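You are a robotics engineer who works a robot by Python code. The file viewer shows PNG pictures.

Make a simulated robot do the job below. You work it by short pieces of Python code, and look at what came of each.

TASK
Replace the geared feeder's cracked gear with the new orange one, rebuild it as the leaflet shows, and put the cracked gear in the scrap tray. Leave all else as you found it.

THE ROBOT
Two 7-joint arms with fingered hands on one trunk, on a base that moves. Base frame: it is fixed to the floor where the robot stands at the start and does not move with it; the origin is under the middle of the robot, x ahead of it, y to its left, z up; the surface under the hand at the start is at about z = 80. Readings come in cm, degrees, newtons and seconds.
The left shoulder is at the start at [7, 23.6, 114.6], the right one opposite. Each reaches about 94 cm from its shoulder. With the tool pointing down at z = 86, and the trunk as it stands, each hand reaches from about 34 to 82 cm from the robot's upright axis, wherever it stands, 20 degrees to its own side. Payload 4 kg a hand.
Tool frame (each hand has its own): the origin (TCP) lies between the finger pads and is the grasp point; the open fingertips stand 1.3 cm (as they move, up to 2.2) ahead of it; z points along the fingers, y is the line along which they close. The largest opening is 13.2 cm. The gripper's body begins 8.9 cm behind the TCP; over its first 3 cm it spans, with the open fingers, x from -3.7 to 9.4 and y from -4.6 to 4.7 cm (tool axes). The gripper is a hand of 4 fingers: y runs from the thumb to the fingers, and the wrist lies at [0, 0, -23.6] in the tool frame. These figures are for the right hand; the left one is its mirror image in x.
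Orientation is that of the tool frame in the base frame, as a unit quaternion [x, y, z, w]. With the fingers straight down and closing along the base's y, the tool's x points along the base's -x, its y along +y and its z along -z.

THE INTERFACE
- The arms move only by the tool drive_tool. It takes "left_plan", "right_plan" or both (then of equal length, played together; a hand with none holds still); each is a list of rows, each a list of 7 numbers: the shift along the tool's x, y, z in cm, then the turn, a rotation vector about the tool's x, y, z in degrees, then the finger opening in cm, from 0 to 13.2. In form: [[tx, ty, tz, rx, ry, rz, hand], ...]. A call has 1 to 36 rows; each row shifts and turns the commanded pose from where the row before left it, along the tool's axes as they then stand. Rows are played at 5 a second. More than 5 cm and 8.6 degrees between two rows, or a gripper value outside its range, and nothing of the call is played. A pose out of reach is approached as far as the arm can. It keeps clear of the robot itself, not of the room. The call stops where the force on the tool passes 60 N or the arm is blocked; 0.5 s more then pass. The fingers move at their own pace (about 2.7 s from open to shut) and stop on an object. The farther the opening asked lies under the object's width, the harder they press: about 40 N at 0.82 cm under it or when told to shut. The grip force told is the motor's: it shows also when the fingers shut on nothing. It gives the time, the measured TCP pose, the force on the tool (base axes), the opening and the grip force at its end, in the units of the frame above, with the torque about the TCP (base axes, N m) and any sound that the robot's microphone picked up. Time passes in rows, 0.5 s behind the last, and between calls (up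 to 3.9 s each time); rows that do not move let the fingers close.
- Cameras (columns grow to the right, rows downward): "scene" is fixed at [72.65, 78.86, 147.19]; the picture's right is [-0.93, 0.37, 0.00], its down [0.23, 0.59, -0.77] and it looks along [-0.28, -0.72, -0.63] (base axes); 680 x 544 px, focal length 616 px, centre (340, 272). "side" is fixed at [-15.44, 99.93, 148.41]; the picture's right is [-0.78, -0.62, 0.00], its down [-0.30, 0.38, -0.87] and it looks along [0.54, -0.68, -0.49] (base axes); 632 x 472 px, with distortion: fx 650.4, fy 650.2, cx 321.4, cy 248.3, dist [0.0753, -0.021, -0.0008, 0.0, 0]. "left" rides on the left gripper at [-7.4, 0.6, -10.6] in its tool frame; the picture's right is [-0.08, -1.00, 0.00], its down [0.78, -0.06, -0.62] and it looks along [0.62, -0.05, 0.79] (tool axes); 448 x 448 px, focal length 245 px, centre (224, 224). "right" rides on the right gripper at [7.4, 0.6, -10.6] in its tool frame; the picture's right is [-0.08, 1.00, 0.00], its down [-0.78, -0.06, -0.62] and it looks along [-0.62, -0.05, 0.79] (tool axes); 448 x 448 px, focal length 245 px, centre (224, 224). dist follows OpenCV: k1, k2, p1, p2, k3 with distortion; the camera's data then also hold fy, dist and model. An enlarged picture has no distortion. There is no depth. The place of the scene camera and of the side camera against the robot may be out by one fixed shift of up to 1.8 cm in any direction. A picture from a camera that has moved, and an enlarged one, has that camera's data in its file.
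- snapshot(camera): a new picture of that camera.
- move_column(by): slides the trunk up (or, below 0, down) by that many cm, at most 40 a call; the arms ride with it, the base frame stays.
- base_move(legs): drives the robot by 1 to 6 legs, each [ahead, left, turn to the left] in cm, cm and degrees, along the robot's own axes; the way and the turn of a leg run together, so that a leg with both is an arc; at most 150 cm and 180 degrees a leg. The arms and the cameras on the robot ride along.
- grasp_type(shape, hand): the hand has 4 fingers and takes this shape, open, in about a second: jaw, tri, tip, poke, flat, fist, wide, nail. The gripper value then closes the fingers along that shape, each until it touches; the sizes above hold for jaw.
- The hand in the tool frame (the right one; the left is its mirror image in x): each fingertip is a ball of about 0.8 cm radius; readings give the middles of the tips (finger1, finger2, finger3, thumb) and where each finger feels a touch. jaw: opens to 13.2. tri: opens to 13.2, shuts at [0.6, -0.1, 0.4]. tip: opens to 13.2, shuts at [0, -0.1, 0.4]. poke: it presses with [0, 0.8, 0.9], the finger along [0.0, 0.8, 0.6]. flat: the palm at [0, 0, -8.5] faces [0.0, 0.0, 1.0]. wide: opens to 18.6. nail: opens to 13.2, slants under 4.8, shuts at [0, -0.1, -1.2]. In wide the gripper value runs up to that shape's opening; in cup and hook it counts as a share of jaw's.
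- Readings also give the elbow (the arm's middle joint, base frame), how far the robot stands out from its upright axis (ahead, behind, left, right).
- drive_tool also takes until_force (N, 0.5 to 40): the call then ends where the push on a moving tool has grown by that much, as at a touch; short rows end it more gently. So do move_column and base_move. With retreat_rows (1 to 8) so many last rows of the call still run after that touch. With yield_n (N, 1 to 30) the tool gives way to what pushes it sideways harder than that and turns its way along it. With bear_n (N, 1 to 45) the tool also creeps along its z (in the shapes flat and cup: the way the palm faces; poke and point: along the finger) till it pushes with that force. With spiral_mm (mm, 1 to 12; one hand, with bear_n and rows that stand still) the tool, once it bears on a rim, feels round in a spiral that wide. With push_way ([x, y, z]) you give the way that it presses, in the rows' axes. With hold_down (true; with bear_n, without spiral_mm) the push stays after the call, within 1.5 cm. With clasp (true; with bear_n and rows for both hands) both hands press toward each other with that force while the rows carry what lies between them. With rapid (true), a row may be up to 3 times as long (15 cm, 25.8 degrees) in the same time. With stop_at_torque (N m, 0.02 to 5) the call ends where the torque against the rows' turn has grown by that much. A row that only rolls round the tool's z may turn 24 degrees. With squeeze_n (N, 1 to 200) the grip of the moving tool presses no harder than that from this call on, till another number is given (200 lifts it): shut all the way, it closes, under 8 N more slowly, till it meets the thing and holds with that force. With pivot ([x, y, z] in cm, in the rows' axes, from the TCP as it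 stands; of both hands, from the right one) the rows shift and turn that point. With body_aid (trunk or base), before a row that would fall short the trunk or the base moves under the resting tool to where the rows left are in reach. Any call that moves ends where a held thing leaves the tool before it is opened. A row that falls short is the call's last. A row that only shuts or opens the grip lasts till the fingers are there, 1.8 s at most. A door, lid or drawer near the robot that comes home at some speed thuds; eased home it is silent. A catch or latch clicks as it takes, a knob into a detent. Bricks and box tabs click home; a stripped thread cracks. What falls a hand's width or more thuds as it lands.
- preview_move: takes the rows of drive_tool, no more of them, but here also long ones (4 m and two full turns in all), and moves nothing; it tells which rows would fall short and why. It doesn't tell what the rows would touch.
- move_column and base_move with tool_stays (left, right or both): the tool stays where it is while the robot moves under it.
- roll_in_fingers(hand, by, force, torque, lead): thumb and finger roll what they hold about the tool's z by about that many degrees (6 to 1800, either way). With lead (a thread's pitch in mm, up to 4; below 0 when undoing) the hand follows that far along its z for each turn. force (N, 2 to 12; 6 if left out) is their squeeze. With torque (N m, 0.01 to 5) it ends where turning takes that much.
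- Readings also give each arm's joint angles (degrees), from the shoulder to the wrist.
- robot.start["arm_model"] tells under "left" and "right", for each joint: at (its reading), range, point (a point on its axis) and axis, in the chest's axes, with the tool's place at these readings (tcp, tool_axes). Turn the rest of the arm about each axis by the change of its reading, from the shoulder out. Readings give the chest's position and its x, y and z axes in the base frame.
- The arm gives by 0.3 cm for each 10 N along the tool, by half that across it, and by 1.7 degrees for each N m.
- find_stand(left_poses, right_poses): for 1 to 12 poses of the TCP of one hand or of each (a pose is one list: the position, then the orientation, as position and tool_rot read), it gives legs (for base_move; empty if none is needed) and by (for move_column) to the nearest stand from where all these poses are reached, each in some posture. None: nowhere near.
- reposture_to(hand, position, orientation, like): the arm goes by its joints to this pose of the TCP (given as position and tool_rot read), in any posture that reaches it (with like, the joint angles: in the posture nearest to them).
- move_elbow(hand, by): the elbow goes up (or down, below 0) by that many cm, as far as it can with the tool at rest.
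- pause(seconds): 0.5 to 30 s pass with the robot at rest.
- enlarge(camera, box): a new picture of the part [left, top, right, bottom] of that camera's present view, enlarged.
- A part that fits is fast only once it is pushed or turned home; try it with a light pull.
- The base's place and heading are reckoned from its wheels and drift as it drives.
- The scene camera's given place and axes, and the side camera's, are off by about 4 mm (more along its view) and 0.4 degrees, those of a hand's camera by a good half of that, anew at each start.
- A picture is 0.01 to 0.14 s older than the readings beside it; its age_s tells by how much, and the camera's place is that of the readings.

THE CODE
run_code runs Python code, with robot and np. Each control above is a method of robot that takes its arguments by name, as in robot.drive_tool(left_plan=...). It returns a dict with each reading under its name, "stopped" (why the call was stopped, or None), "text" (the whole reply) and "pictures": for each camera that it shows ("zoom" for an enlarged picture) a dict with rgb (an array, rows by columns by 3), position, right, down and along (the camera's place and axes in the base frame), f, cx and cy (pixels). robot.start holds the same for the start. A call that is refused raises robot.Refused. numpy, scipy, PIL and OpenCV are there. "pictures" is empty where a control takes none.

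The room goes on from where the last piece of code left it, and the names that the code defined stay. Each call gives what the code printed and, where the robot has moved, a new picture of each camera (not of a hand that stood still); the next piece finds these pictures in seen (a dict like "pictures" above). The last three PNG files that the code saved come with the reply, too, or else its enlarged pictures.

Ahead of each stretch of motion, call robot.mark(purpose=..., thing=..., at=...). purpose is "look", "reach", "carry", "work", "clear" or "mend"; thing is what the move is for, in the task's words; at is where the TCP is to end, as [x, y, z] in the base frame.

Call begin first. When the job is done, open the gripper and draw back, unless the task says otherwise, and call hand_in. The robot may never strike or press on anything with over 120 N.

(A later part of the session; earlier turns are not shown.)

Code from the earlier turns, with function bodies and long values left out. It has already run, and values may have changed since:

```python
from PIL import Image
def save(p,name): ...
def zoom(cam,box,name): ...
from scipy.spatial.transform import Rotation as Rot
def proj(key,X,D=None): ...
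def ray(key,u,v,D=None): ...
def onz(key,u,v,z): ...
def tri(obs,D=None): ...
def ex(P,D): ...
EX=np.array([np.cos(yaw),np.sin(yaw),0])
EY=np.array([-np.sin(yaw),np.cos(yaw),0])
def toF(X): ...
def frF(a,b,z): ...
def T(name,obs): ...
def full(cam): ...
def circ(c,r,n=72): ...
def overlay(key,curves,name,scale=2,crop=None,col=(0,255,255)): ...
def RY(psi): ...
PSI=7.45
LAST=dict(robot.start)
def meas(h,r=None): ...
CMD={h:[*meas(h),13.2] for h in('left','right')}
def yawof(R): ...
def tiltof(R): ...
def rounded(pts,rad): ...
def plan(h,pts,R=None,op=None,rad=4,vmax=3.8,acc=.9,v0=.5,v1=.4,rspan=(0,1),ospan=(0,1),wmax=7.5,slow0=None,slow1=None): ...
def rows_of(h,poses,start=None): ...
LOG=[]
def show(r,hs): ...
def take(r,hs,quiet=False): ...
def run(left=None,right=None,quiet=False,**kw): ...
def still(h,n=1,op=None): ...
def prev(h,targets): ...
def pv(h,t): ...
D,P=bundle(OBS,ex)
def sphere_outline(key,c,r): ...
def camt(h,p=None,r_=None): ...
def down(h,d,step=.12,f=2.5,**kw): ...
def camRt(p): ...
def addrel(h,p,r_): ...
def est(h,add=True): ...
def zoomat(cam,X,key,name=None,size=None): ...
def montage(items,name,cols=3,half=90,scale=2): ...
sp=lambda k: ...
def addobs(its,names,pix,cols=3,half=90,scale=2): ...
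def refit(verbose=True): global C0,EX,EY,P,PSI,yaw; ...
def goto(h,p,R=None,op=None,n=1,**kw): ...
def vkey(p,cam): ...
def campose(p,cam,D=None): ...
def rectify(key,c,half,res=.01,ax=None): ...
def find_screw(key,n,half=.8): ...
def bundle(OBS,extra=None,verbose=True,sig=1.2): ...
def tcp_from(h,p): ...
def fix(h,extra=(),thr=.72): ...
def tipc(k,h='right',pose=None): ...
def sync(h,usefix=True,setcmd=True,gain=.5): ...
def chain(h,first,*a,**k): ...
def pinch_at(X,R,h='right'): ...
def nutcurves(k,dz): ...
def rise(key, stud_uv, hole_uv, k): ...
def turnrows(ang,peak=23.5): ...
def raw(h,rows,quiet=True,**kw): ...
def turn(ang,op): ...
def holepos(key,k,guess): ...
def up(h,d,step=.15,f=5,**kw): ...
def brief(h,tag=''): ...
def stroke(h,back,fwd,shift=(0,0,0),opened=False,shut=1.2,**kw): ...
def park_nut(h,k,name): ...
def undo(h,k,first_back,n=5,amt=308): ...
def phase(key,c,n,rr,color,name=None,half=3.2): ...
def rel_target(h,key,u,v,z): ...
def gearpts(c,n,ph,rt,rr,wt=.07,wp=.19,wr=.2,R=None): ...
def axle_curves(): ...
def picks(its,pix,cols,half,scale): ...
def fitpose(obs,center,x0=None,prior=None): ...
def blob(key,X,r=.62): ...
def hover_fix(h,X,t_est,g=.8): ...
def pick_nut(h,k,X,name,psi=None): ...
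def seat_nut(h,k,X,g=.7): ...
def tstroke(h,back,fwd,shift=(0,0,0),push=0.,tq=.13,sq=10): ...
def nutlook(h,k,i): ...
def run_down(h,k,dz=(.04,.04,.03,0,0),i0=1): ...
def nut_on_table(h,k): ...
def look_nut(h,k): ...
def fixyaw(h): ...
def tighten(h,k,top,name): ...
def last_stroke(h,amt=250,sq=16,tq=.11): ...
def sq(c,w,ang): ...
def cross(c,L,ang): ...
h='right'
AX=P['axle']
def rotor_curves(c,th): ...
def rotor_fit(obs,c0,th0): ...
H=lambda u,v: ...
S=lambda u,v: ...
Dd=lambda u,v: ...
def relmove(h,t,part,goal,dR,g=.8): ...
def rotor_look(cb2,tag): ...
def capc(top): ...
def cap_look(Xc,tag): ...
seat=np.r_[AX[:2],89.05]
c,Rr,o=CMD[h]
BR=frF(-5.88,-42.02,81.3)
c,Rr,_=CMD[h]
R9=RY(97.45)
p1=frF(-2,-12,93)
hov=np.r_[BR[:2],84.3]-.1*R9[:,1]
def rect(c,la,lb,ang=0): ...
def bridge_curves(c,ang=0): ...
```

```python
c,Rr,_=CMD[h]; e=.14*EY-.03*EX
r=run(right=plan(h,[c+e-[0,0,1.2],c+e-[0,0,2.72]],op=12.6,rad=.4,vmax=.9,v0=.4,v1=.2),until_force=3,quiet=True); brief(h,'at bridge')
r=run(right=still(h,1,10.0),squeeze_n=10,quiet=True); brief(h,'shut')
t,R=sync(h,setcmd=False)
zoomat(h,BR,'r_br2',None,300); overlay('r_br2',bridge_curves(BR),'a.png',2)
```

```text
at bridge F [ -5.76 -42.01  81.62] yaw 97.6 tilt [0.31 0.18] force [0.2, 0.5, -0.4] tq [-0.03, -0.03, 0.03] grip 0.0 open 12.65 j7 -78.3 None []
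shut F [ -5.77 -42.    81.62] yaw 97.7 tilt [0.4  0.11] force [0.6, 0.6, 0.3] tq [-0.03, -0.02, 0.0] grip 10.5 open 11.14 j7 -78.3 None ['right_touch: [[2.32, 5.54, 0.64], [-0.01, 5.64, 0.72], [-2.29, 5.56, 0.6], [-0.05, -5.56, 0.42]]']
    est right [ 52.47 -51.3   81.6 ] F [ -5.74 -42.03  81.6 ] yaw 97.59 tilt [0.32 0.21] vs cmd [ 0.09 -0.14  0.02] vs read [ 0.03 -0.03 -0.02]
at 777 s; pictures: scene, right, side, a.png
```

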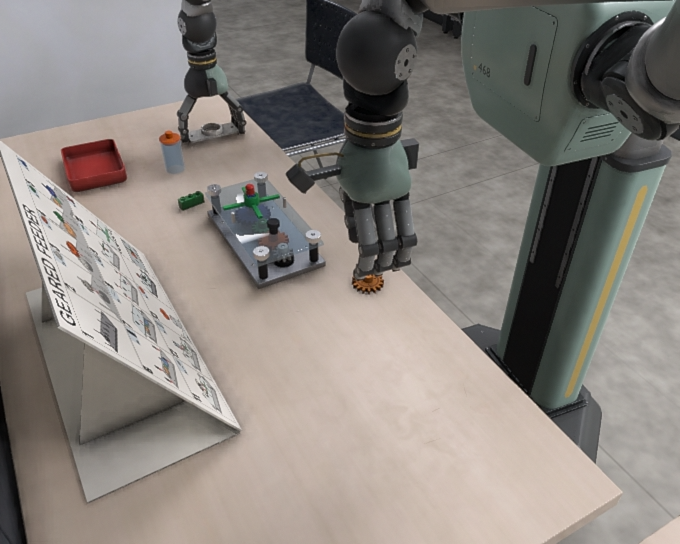

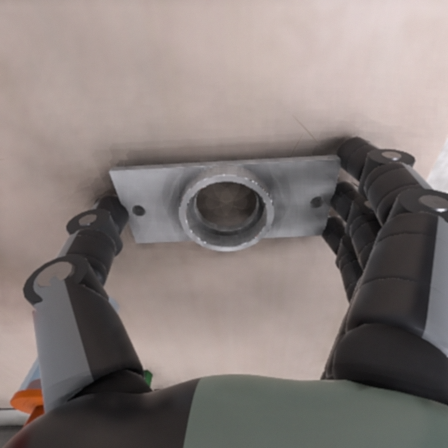

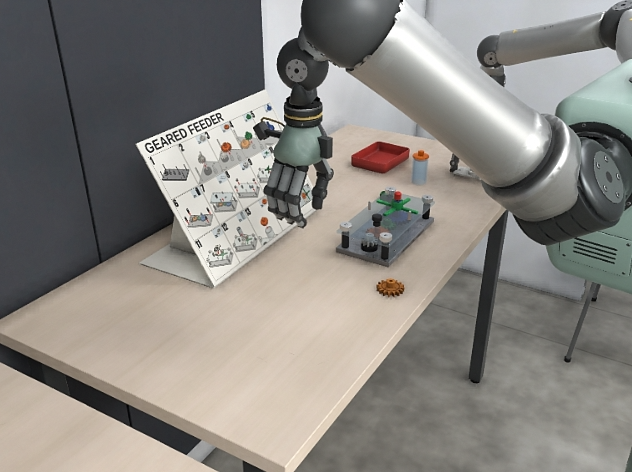

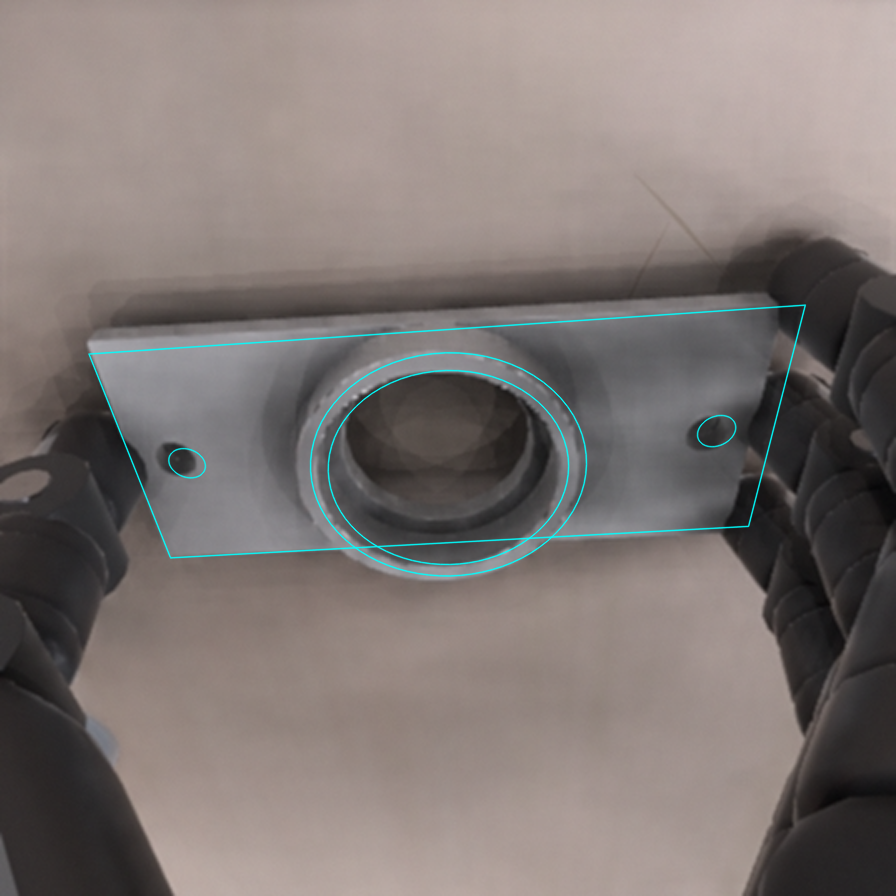

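```python
for n in ('pinN','pinF'):
    zoomat('scene',P[n],'s_'+n); zoomat('side',P[n],'d_'+n)
its_p=[(c_+'_'+n,P[n]) for n in('pinN','pinF') for c_ in 'sd']
robot.mark(purpose='carry',thing='white bridge',at=frF(0,-.5,86.8).tolist())
c,Rr,_=CMD[h]; top=frF(0,-.48,89.5)
r=run(right=plan(h,[np.r_[c[:2],92.8],np.r_[top[:2],92.8],top],rad=[4.5,2],vmax=3,acc=.6,v0=.3,v1=.25,slow1=(1.5,.5)),quiet=True); brief(h,'over pins')
t,R=sync(h,setcmd=False)
Bc=t-[0,0,.3]
def bridge_look(Bc,tag):
    cv=bridge_curves(Bc)[1:3]+[rect(Bc,5.6,2.35)]+[circ(P[n],.17) for n in('pinN','pinF')]
    zoomat(h,Bc,'r_br'+tag,None,280); zoomat('scene',Bc-[0,0,1],'s_br'+tag); zoomat('side',Bc-[0,0,1],'d_br'+tag)
    overlay('r_br'+tag,cv,'a.png',2); overlay('s_br'+tag,cv,'b.png',2,(80,100,600,440)); overlay('d_br'+tag,cv,'c.png',2,(70,80,570,400))
bridge_look(Bc,'3')
montage(its_p,'d.png',cols=4,half=30,scale=4)
overlay('r_br3',bridge_curves(Bc)[1:3]+[circ(P[n],.17) for n in('pinN','pinF')],'a.png',2)
Image.fromarray(np.vstack([np.asarray(Image.open('b.png'))[:,:1000],np.asarray(Image.open('c.png'))])).save('b.png')
```

```text
over pins F [ 0.01 -0.6  89.43] yaw 97.7 tilt [0.4  0.11] force [0.6, 0.4, -0.2] tq [0.0, -0.01, 0.0] grip 10.3 open 11.14 j7 -19.1 None ['right_touch: [[2.3, 5.57, 0.55], [0.02, 5.57, 0.58], [-2.24, 5.59, 0.61], [-0.08, -5.62, 0.46]]']
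    fix right ['scNR', 'scFR'] [ 0.04  0.06  0.01  0.04 -0.03 -0.  ] cost 0.7
    est right [52.76 -9.39 89.48] F [ 0.   -0.52 89.48] yaw 97.62 tilt [0.32 0.1 ] vs cmd [ 0.01 -0.04 -0.02] vs read [-0.01  0.08  0.05]
at 783 s; pictures: scene, right, side, d.png, a.png, b.png
```

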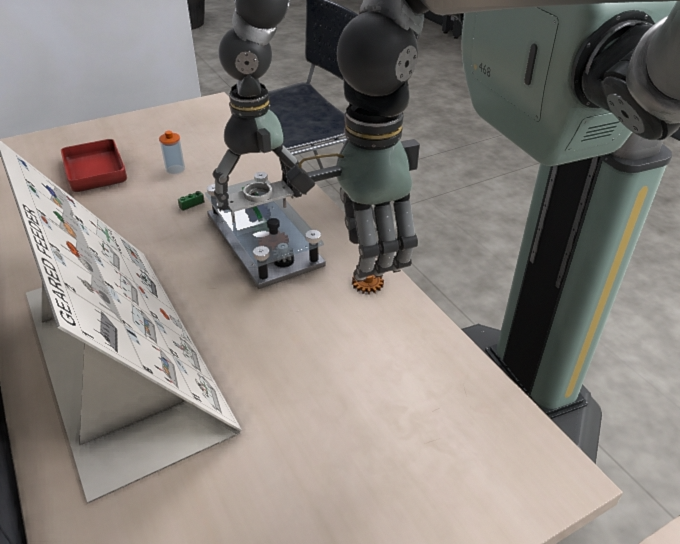

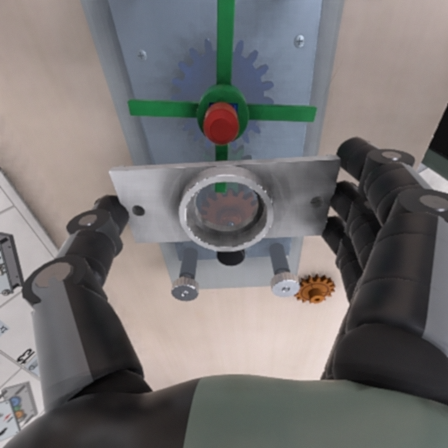

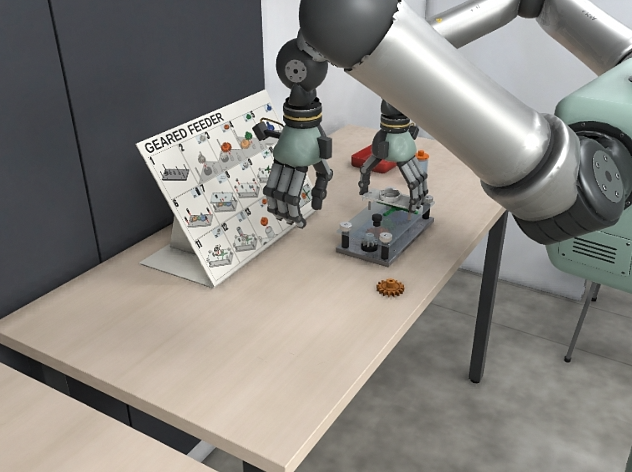

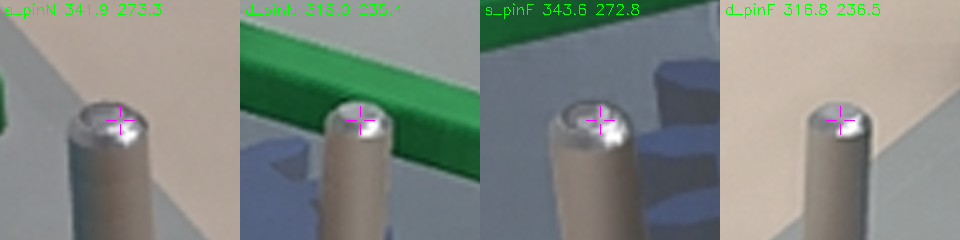

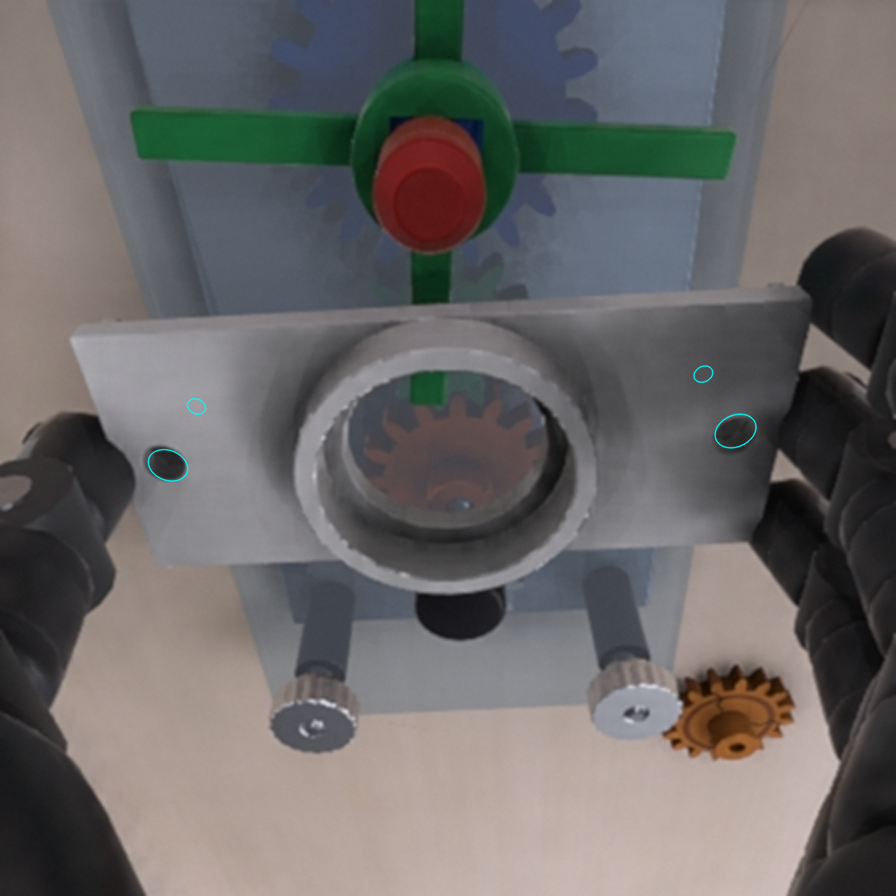

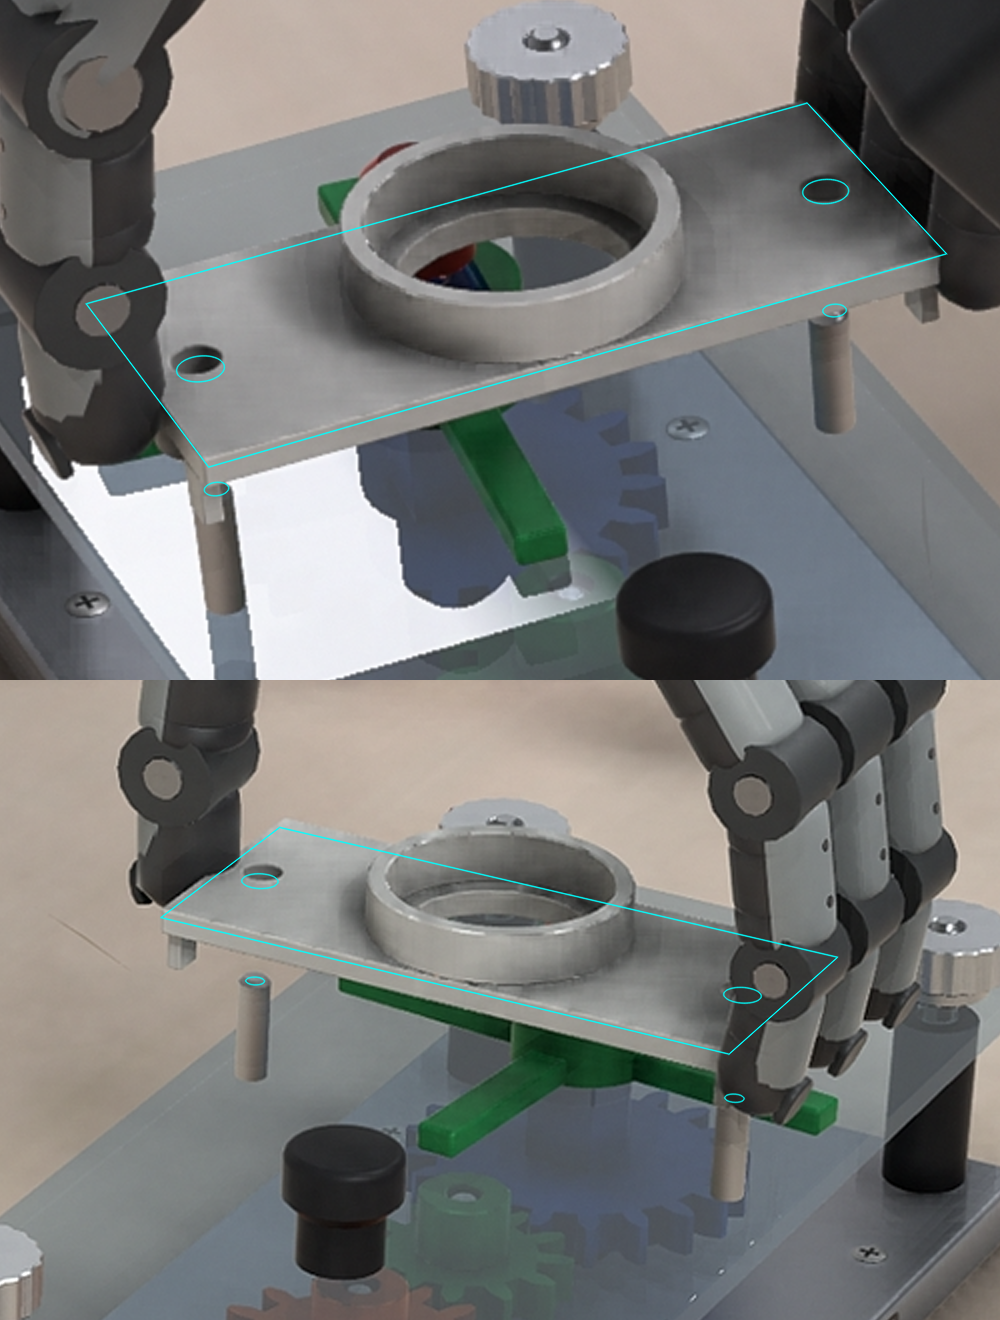

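```python
pk=picks(its_p,[(105,117),(358,116),(588,115),(839,116)],4,30,4)
pN=T('pinN',[(k,*uv) for k,uv in pk[:2]]); pF=T('pinF',[(k,*uv) for k,uv in pk[2:]])
hF=T('holeF',[('r_br3',166/2,464/2),('s_br3',80+198/2,100+360/2),('d_br3',70+262/2,80+194/2)])
hN=T('holeN',[('r_br3',735/2,431/2),('s_br3',80+825/2,100+188/2)])
ang=lambda a,b:np.degrees(np.arctan2(*(a-b)[[1,0]]))
print('angles',ang(pF,pN),ang(hF,hN),'len',np.linalg.norm(pF-pN),np.linalg.norm(hF-hN),'centre diff',(pF+pN-hF-hN)/2)
```

```text
pinN [-4.73 -0.6  87.15] [ 48.07 -10.09  87.15] [array([0. , 0.1]), array([ 0. , -0.1])]
pinF [ 4.86 -0.58 87.18] [57.58 -8.82 87.18] [array([0. , 0.2]), array([ 0.1, -0.2])]
holeF [ 4.8  -0.61 89.27] [57.52 -8.86 89.27] [array([-0.3,  0.2]), array([-0.1, -0.1]), array([0.3, 0.3])]
holeN [-4.79 -0.54 89.22] [ 48.01 -10.04  89.22] [array([0.4, 0.1]), array([-0.4,  0.3])]
angles 7.581824415131723 7.107405195931602 len 9.594015834773646 9.585664312055618 centre diff [ 0.06 -0.01 -2.08]
at 783 s; pictures: none, as the robot has not moved
```

```python
c,Rr,o=CMD[h]; e=np.array([.06,-.0,0]); R2=Rot.from_euler('z',.4,degrees=True).as_matrix()@Rr
zs=np.r_[.2,.5,.8,1.05,np.arange(1.25,3.1,.16)]
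pl=[[c+e-[0,0,z],R2,o] for z in zs]
r=run(right=pl,until_force=6,yield_n=2,quiet=True); brief(h,'down')
t2,R2=sync(h,setcmd=False)
Bc=np.r_[((pF+pN)/2)[:2],86.5]; P['pinN'],P['pinF']=pN,pF
bridge_look(Bc,'4')
```

```text
fix right ['scNL', 'scFL', 'scNR', 'scFR'] [-0.   -0.08 -0.01  0.03  0.02 -0.04] cost 1.4
    est right [52.83 -9.41 86.66] F [ 0.07 -0.54 86.66] yaw 97.71 tilt [0.3  0.03] vs cmd [ 0.02 -0.05  0.17] vs read [ 0.04  0.09 -0.07]
down F [ 0.02 -0.63 86.73] yaw 97.7 tilt [0.24 0.1 ] force [-0.3, 0.5, 2.4] tq [-0.03, 0.08, 0.04] grip 9.6 open 11.11 j7 -19.1 None ['right_touch: [[2.36, 5.58, 0.58], [-0.05, 5.64, 0.65], [-2.27, 5.59, 0.56], [0.04, -5.63, 0.38]]']
    fix right ['scNL', 'scFL', 'scNR', 'scFR'] [-0.   -0.09 -0.02  0.04  0.02 -0.01] cost 2.0
    est right [52.83 -9.42 86.66] F [ 0.07 -0.55 86.66] yaw 97.73 tilt [0.29 0.05] vs cmd [-0. -0. -0.] vs read [ 0.04  0.08 -0.07]
at 786 s; pictures: scene, right, side, a.png, b.png, c.png
```

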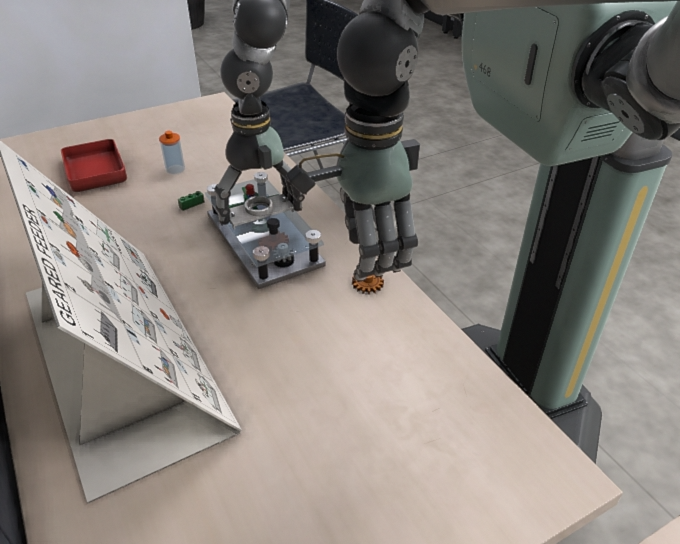

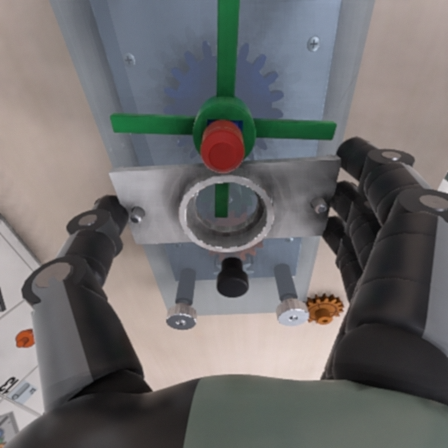

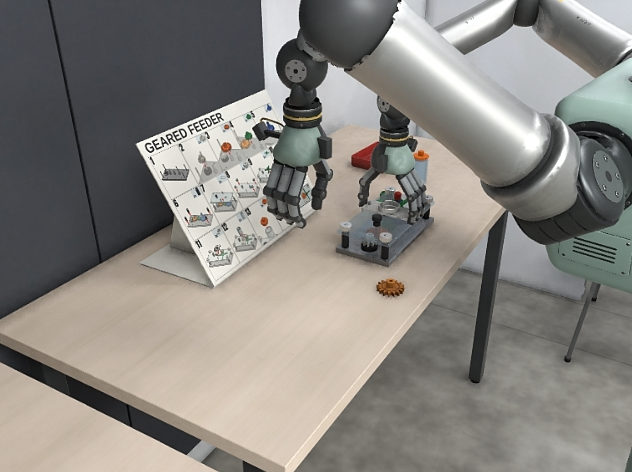

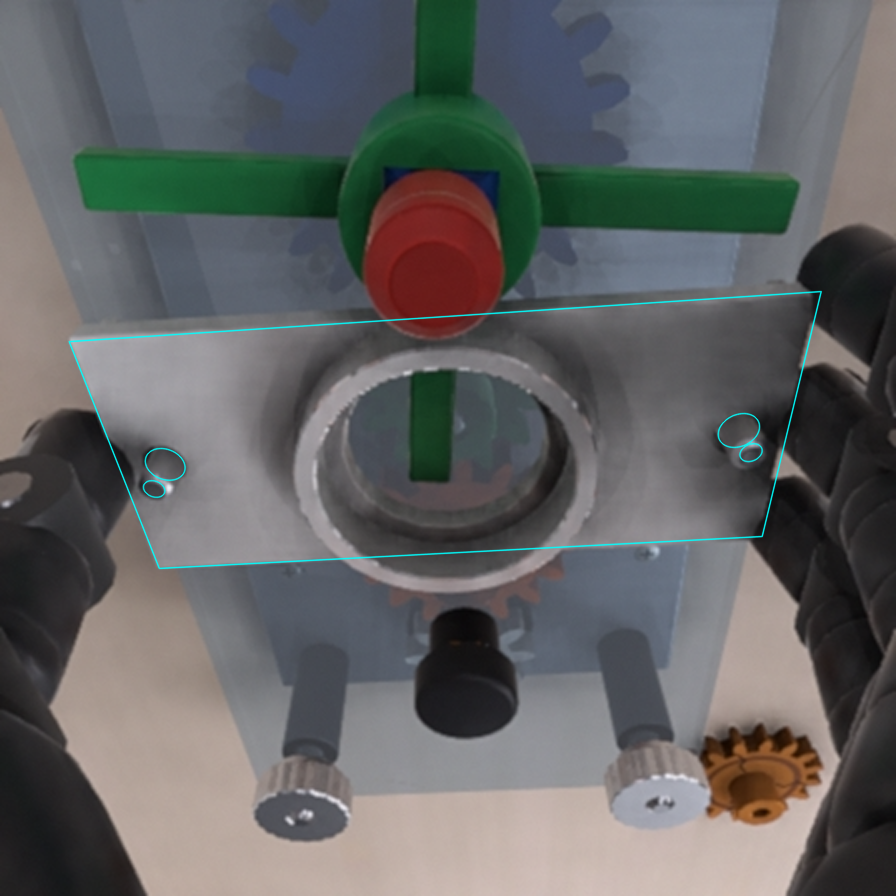

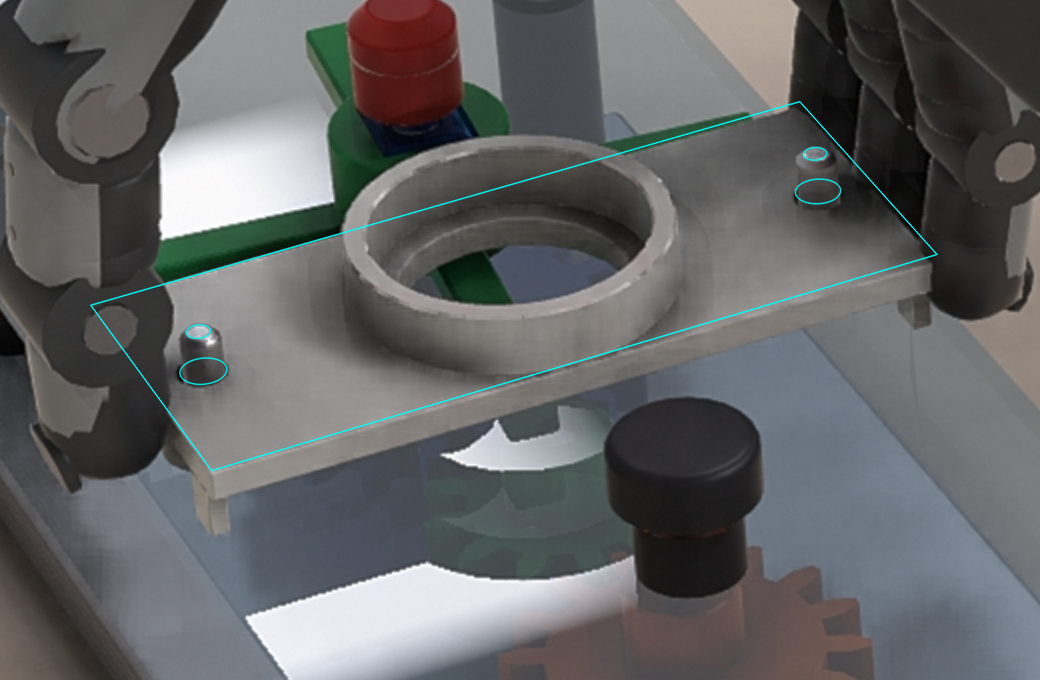

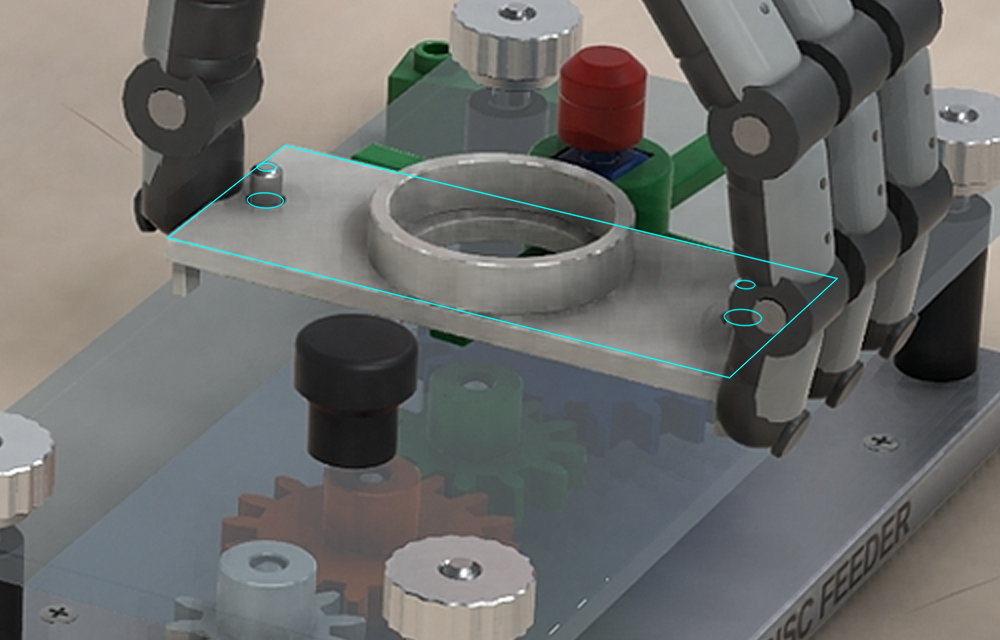

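```python
print([(i,[l for l in L['text'].splitlines() if l.startswith('heard')]) for i,L in enumerate(LOG) if 'heard' in L['text']])
TB=frF(6.06,-31.9,88.46)
zoomat('scene',TB-[0,0,4],'s_tb'); zoomat('side',TB-[0,0,4],'d_tb')
def tube_curves(top,ax=np.array([0,0,1.])):
    top=np.asarray(top); return [circ(top,.65),circ(top-1.3*ax,2.25),circ(top-8.46*ax,1.98),circ(top-5*ax,1.98)]
robot.mark(purpose='reach',thing='clear tube with its lid',at=np.r_[TB[:2],86.05].tolist())
c,Rr,_=CMD[h]; R0t=RY(7.45)
hov=np.r_[TB[:2],87.6]-.2*R0t[:,1]
r=run(right=chain(h,[[c.copy(),Rr,12.8]],[np.r_[c[:2],93],np.r_[hov[:2],93.],hov],R0t,op=6.8,rad=[3,3],vmax=3,acc=.6,v0=.4,v1=.3,rspan=(.15,.85),ospan=(.2,.8)),quiet=True); brief(h)
t,R=sync(h,setcmd=False)
zoomat(h,TB-[0,0,3],'r_tb',None,220); overlay('r_tb',tube_curves(TB),'a.png',1.6)
overlay('s_tb',tube_curves(TB),'b.png',2,(200,100,480,440)); overlay('d_tb',tube_curves(TB),'c.png',2,(180,80,460,400))
```

```text
[(14, ['heard: pop']), (171, ['heard: snap'])]
 F [  6.08 -32.03  87.39] yaw 7.2 tilt [ 0.12 -0.11] force [-0.3, 0.5, 0.9] tq [0.04, 0.04, 0.03] grip 0.0 open 6.75 j7 19.7 None []
    est right [ 62.93 -39.81  87.39] F [  6.13 -32.    87.39] yaw 7.33 tilt [ 0.12 -0.16] vs cmd [ 0.06  0.11 -0.21] vs read [0.04 0.03 0.  ]
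at 793 s; pictures: scene, right, side, a.png, b.png, c.png
```

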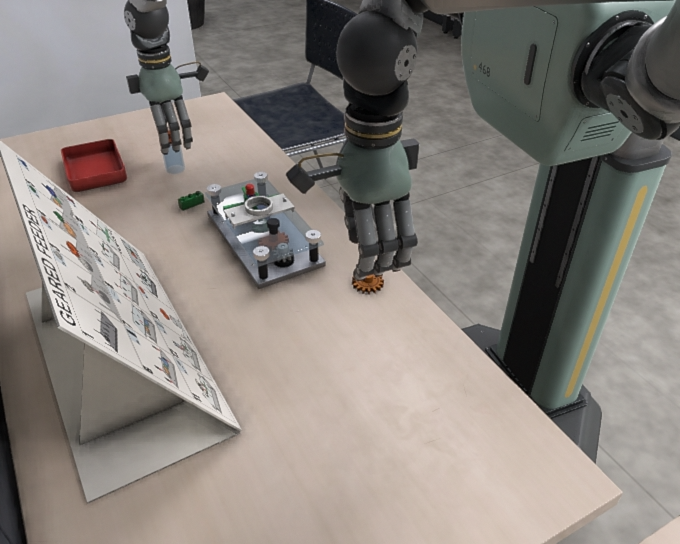

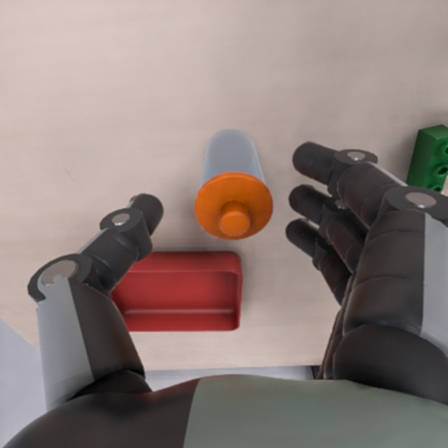

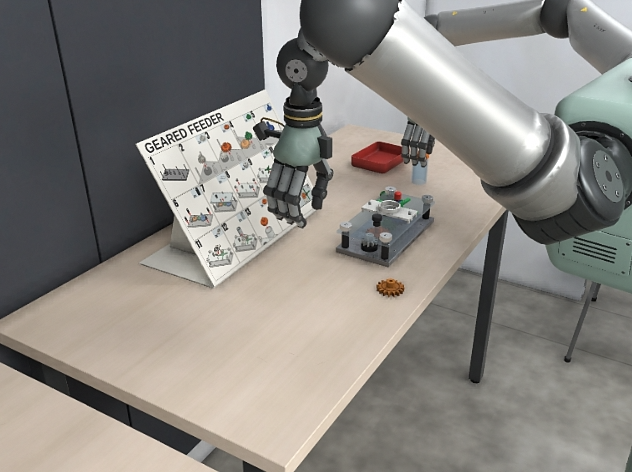

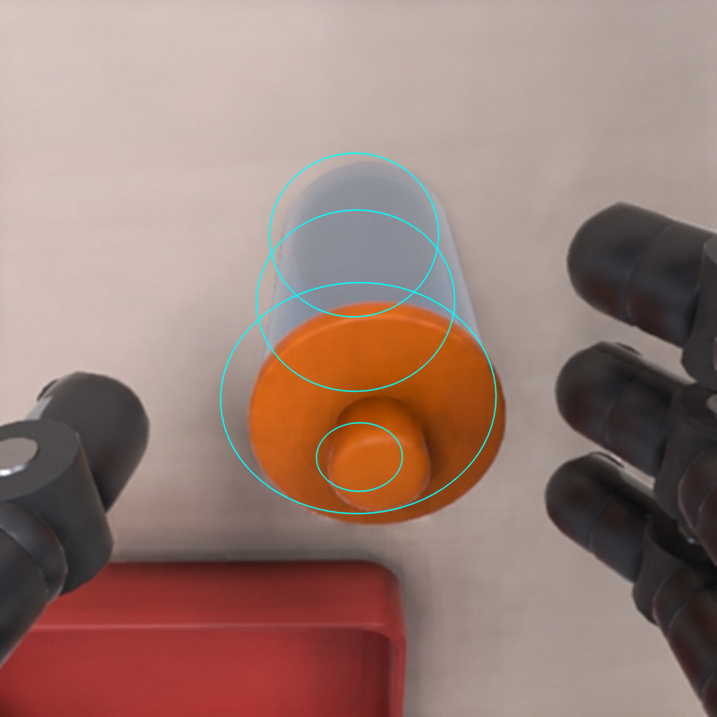

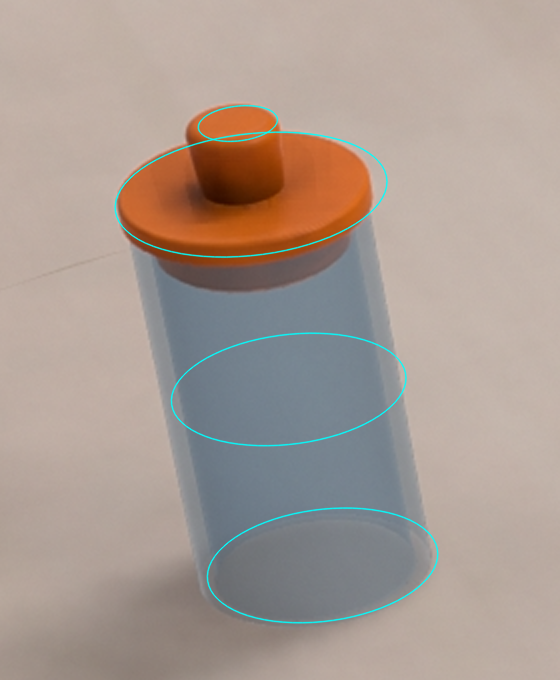

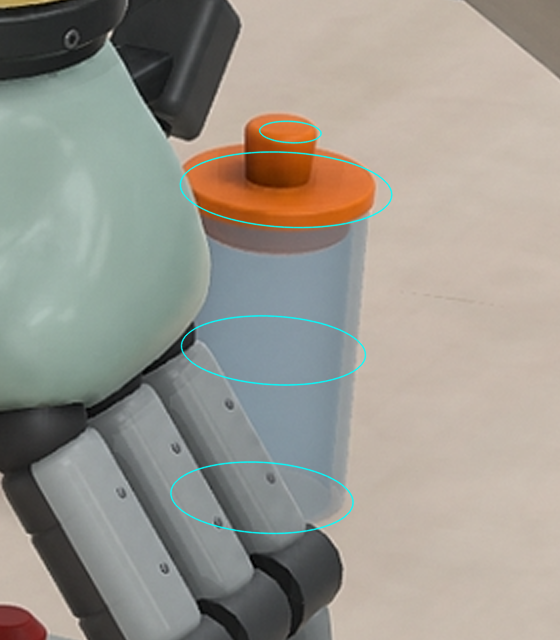

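```python
TB=T('lid knob',[('r_tb',378/1.6,469/1.6),('s_tb',200+232/2,100+124/2),('d_tb',180+281/2,80+126/2)])
c,Rr,_=CMD[h]; tg=np.r_[TB[:2],86.0]-.2*Rr[:,1]; e=tg-t; e[:2]*=.9; print(e)
r=run(right=plan(h,[c+np.r_[e[:2],e[2]/2],c+e],op=5.2,rad=.3,vmax=.45,v0=.3,v1=.2),quiet=True); brief(h)
r=run(right=still(h,1,2.5),squeeze_n=12,quiet=True); brief(h,'shut')
t,R=sync(h,setcmd=False)
def tube_curves(top,ax=np.array([0,0,1.])):
    top=np.asarray(top); return [circ(top,.65),circ(top-1.35*ax,2.1),circ(top-8.5*ax,1.98),circ(top-5*ax,1.98)]
zoomat(h,TB-[0,0,3],'r_tb',None,220); zoomat('scene',TB-[0,0,4],'s_tb'); zoomat('side',TB-[0,0,4],'d_tb')
overlay('r_tb',tube_curves(TB),'a.png',1.6)
overlay('s_tb',tube_curves(TB),'b.png',2,(200,100,480,440)); overlay('d_tb',tube_curves(TB),'c.png',2,(180,80,460,400))
```

```text
lid knob [  6.19 -31.64  88.62] [ 62.95 -39.44  88.62] [array([-0.4,  0.9]), array([ 0.6, -0.6]), array([-0.3,  0.7])]
[ 0.04  0.15 -1.39]
 F [  6.11 -31.94  86.25] yaw 7.2 tilt [ 0.12 -0.11] force [-0.5, -0.6, 0.4] tq [0.0, 0.01, -0.01] grip 6.0 open 5.6 j7 20.1 None []
shut F [  6.12 -31.97  86.24] yaw 7.2 tilt [ 0.12 -0.11] force [-0.3, -0.3, 0.8] tq [0.02, 0.01, -0.02] grip 12.1 open 3.25 j7 20.1 None ['right_touch: [-, [-0.13, 2.43, 0.49], -, [-0.11, -1.56, 0.29]]']
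    est right [ 63.   -39.76  86.18] F [  6.2  -31.96  86.18] yaw 7.33 tilt [ 0.13 -0.24] vs cmd [ 0.08  0.   -0.03] vs read [ 0.08  0.02 -0.06]
at 795 s; pictures: scene, right, side, a.png, b.png, c.png
```

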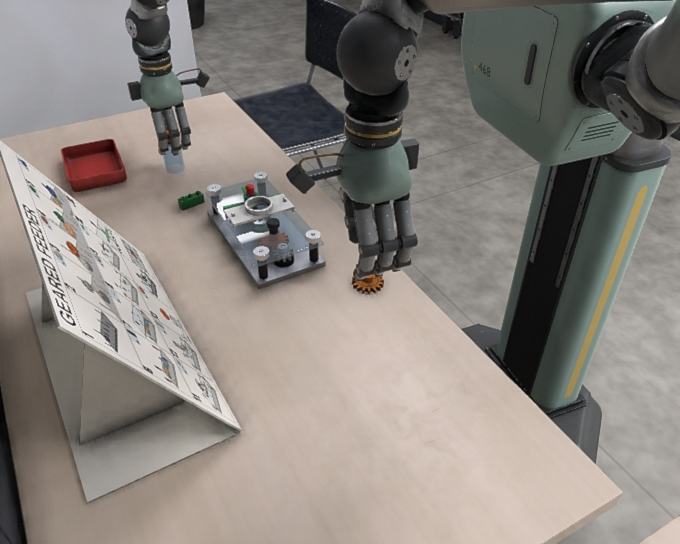

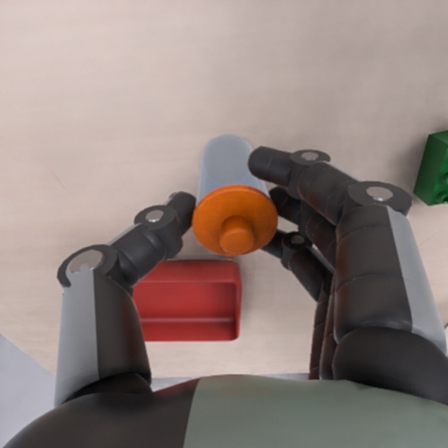

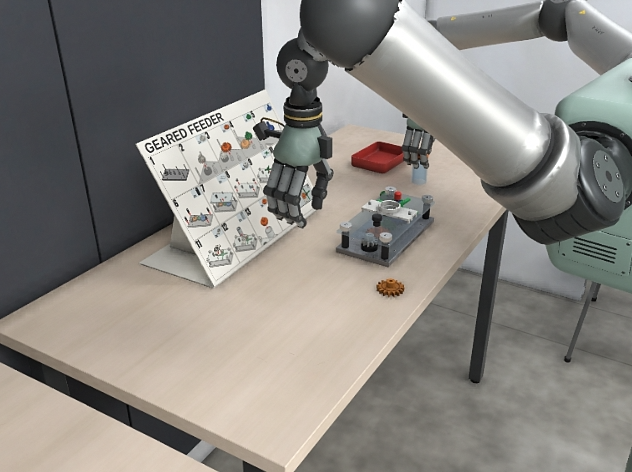

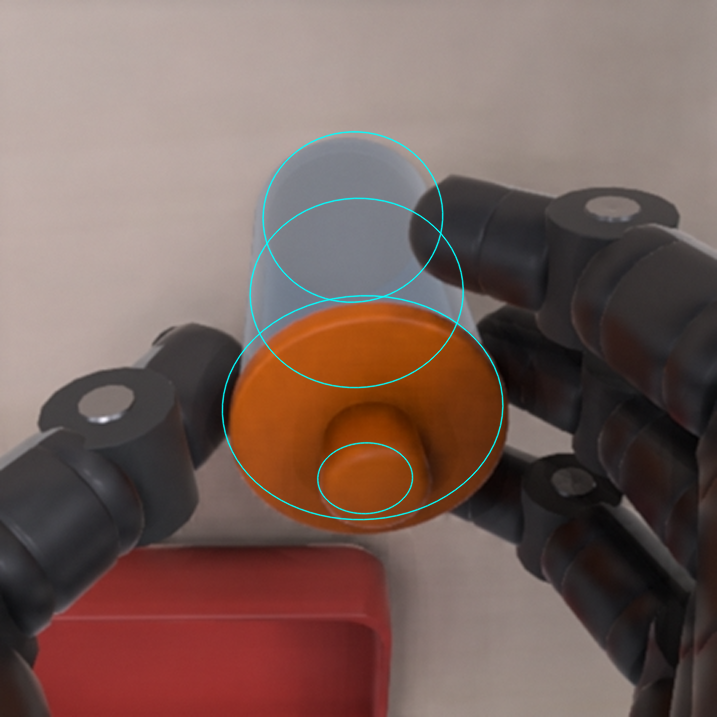

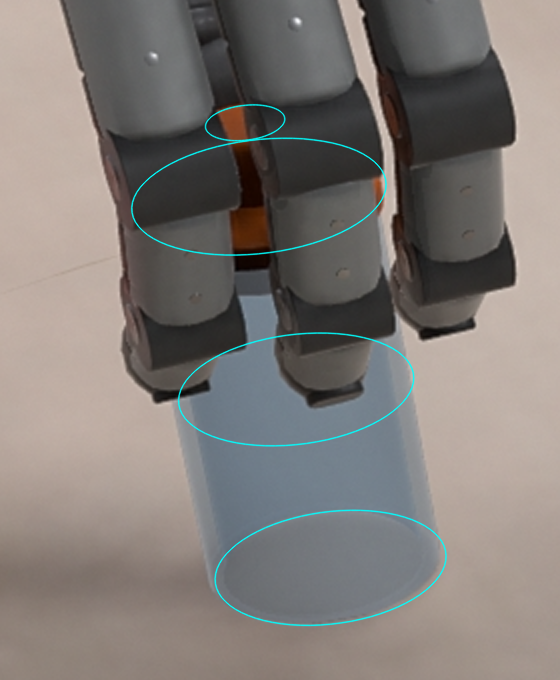

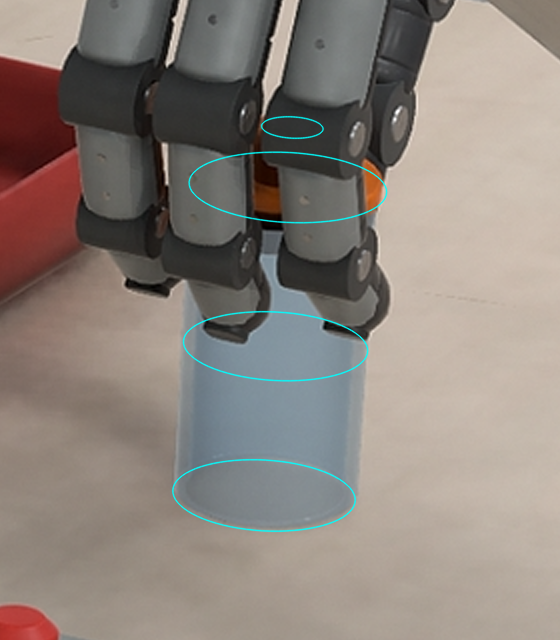

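```python
RG=np.r_[((pF+pN)/2)[:2],87.38]
robot.mark(purpose='carry',thing='clear tube with its lid',at=np.r_[RG[:2],92.7].tolist())
c,Rr,_=CMD[h]; top=np.r_[RG[:2],94.4]-.28*Rr[:,1]
r=run(right=plan(h,[np.r_[c[:2],97.6],np.r_[top[:2],97.6],top],rad=[5,2],vmax=2.8,acc=.5,v0=.3,v1=.25,slow1=(1.5,.5)),quiet=True); brief(h,'over ring')
t,R=sync(h,setcmd=False)
Tt=t+[0,0,2.42]+.36*R[:,1]
def tube_look(Tt,tag):
    cv=tube_curves(Tt)[:3]+[circ(RG,2.08),circ(RG,2.38)]
    zoomat(h,Tt-[0,0,5],'r_tb'+tag,None,220); zoomat('scene',Tt-[0,0,6],'s_tb'+tag); zoomat('side',Tt-[0,0,6],'d_tb'+tag)
    overlay('r_tb'+tag,cv,'a.png',2); overlay('s_tb'+tag,cv,'b.png',2.5,(190,60,490,460)); overlay('d_tb'+tag,cv,'c.png',2.5,(170,40,470,420))
tube_look(Tt,'3'); print(toF(Tt),toF(RG))
```

```text
over ring F [-0.09 -0.79 94.24] yaw 7.3 tilt [-0.13  0.22] force [1.2, -0.2, -0.4] tq [0.02, -0.01, -0.02] grip 12.1 open 2.94 j7 69.7 None ['right_touch: [-, [-0.14, 2.31, 0.61], [-1.69, 1.35, 0.42], [0.0, -1.7, 0.36]]']
    fix right ['scNL', 'scNR', 'scFR'] [ 0.01  0.03 -0.05  0.02 -0.02 -0.01] cost 1.0
    est right [52.87 -9.68 94.19] F [ 0.08 -0.82 94.19] yaw 7.30 tilt [-0.08  0.21] vs cmd [ 0.01  0.05 -0.21] vs read [ 0.17 -0.   -0.05]
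[ 0.08 -0.46 96.61] [ 0.07 -0.59 87.38]
at 801 s; pictures: scene, right, side, a.png, b.png, c.png
```

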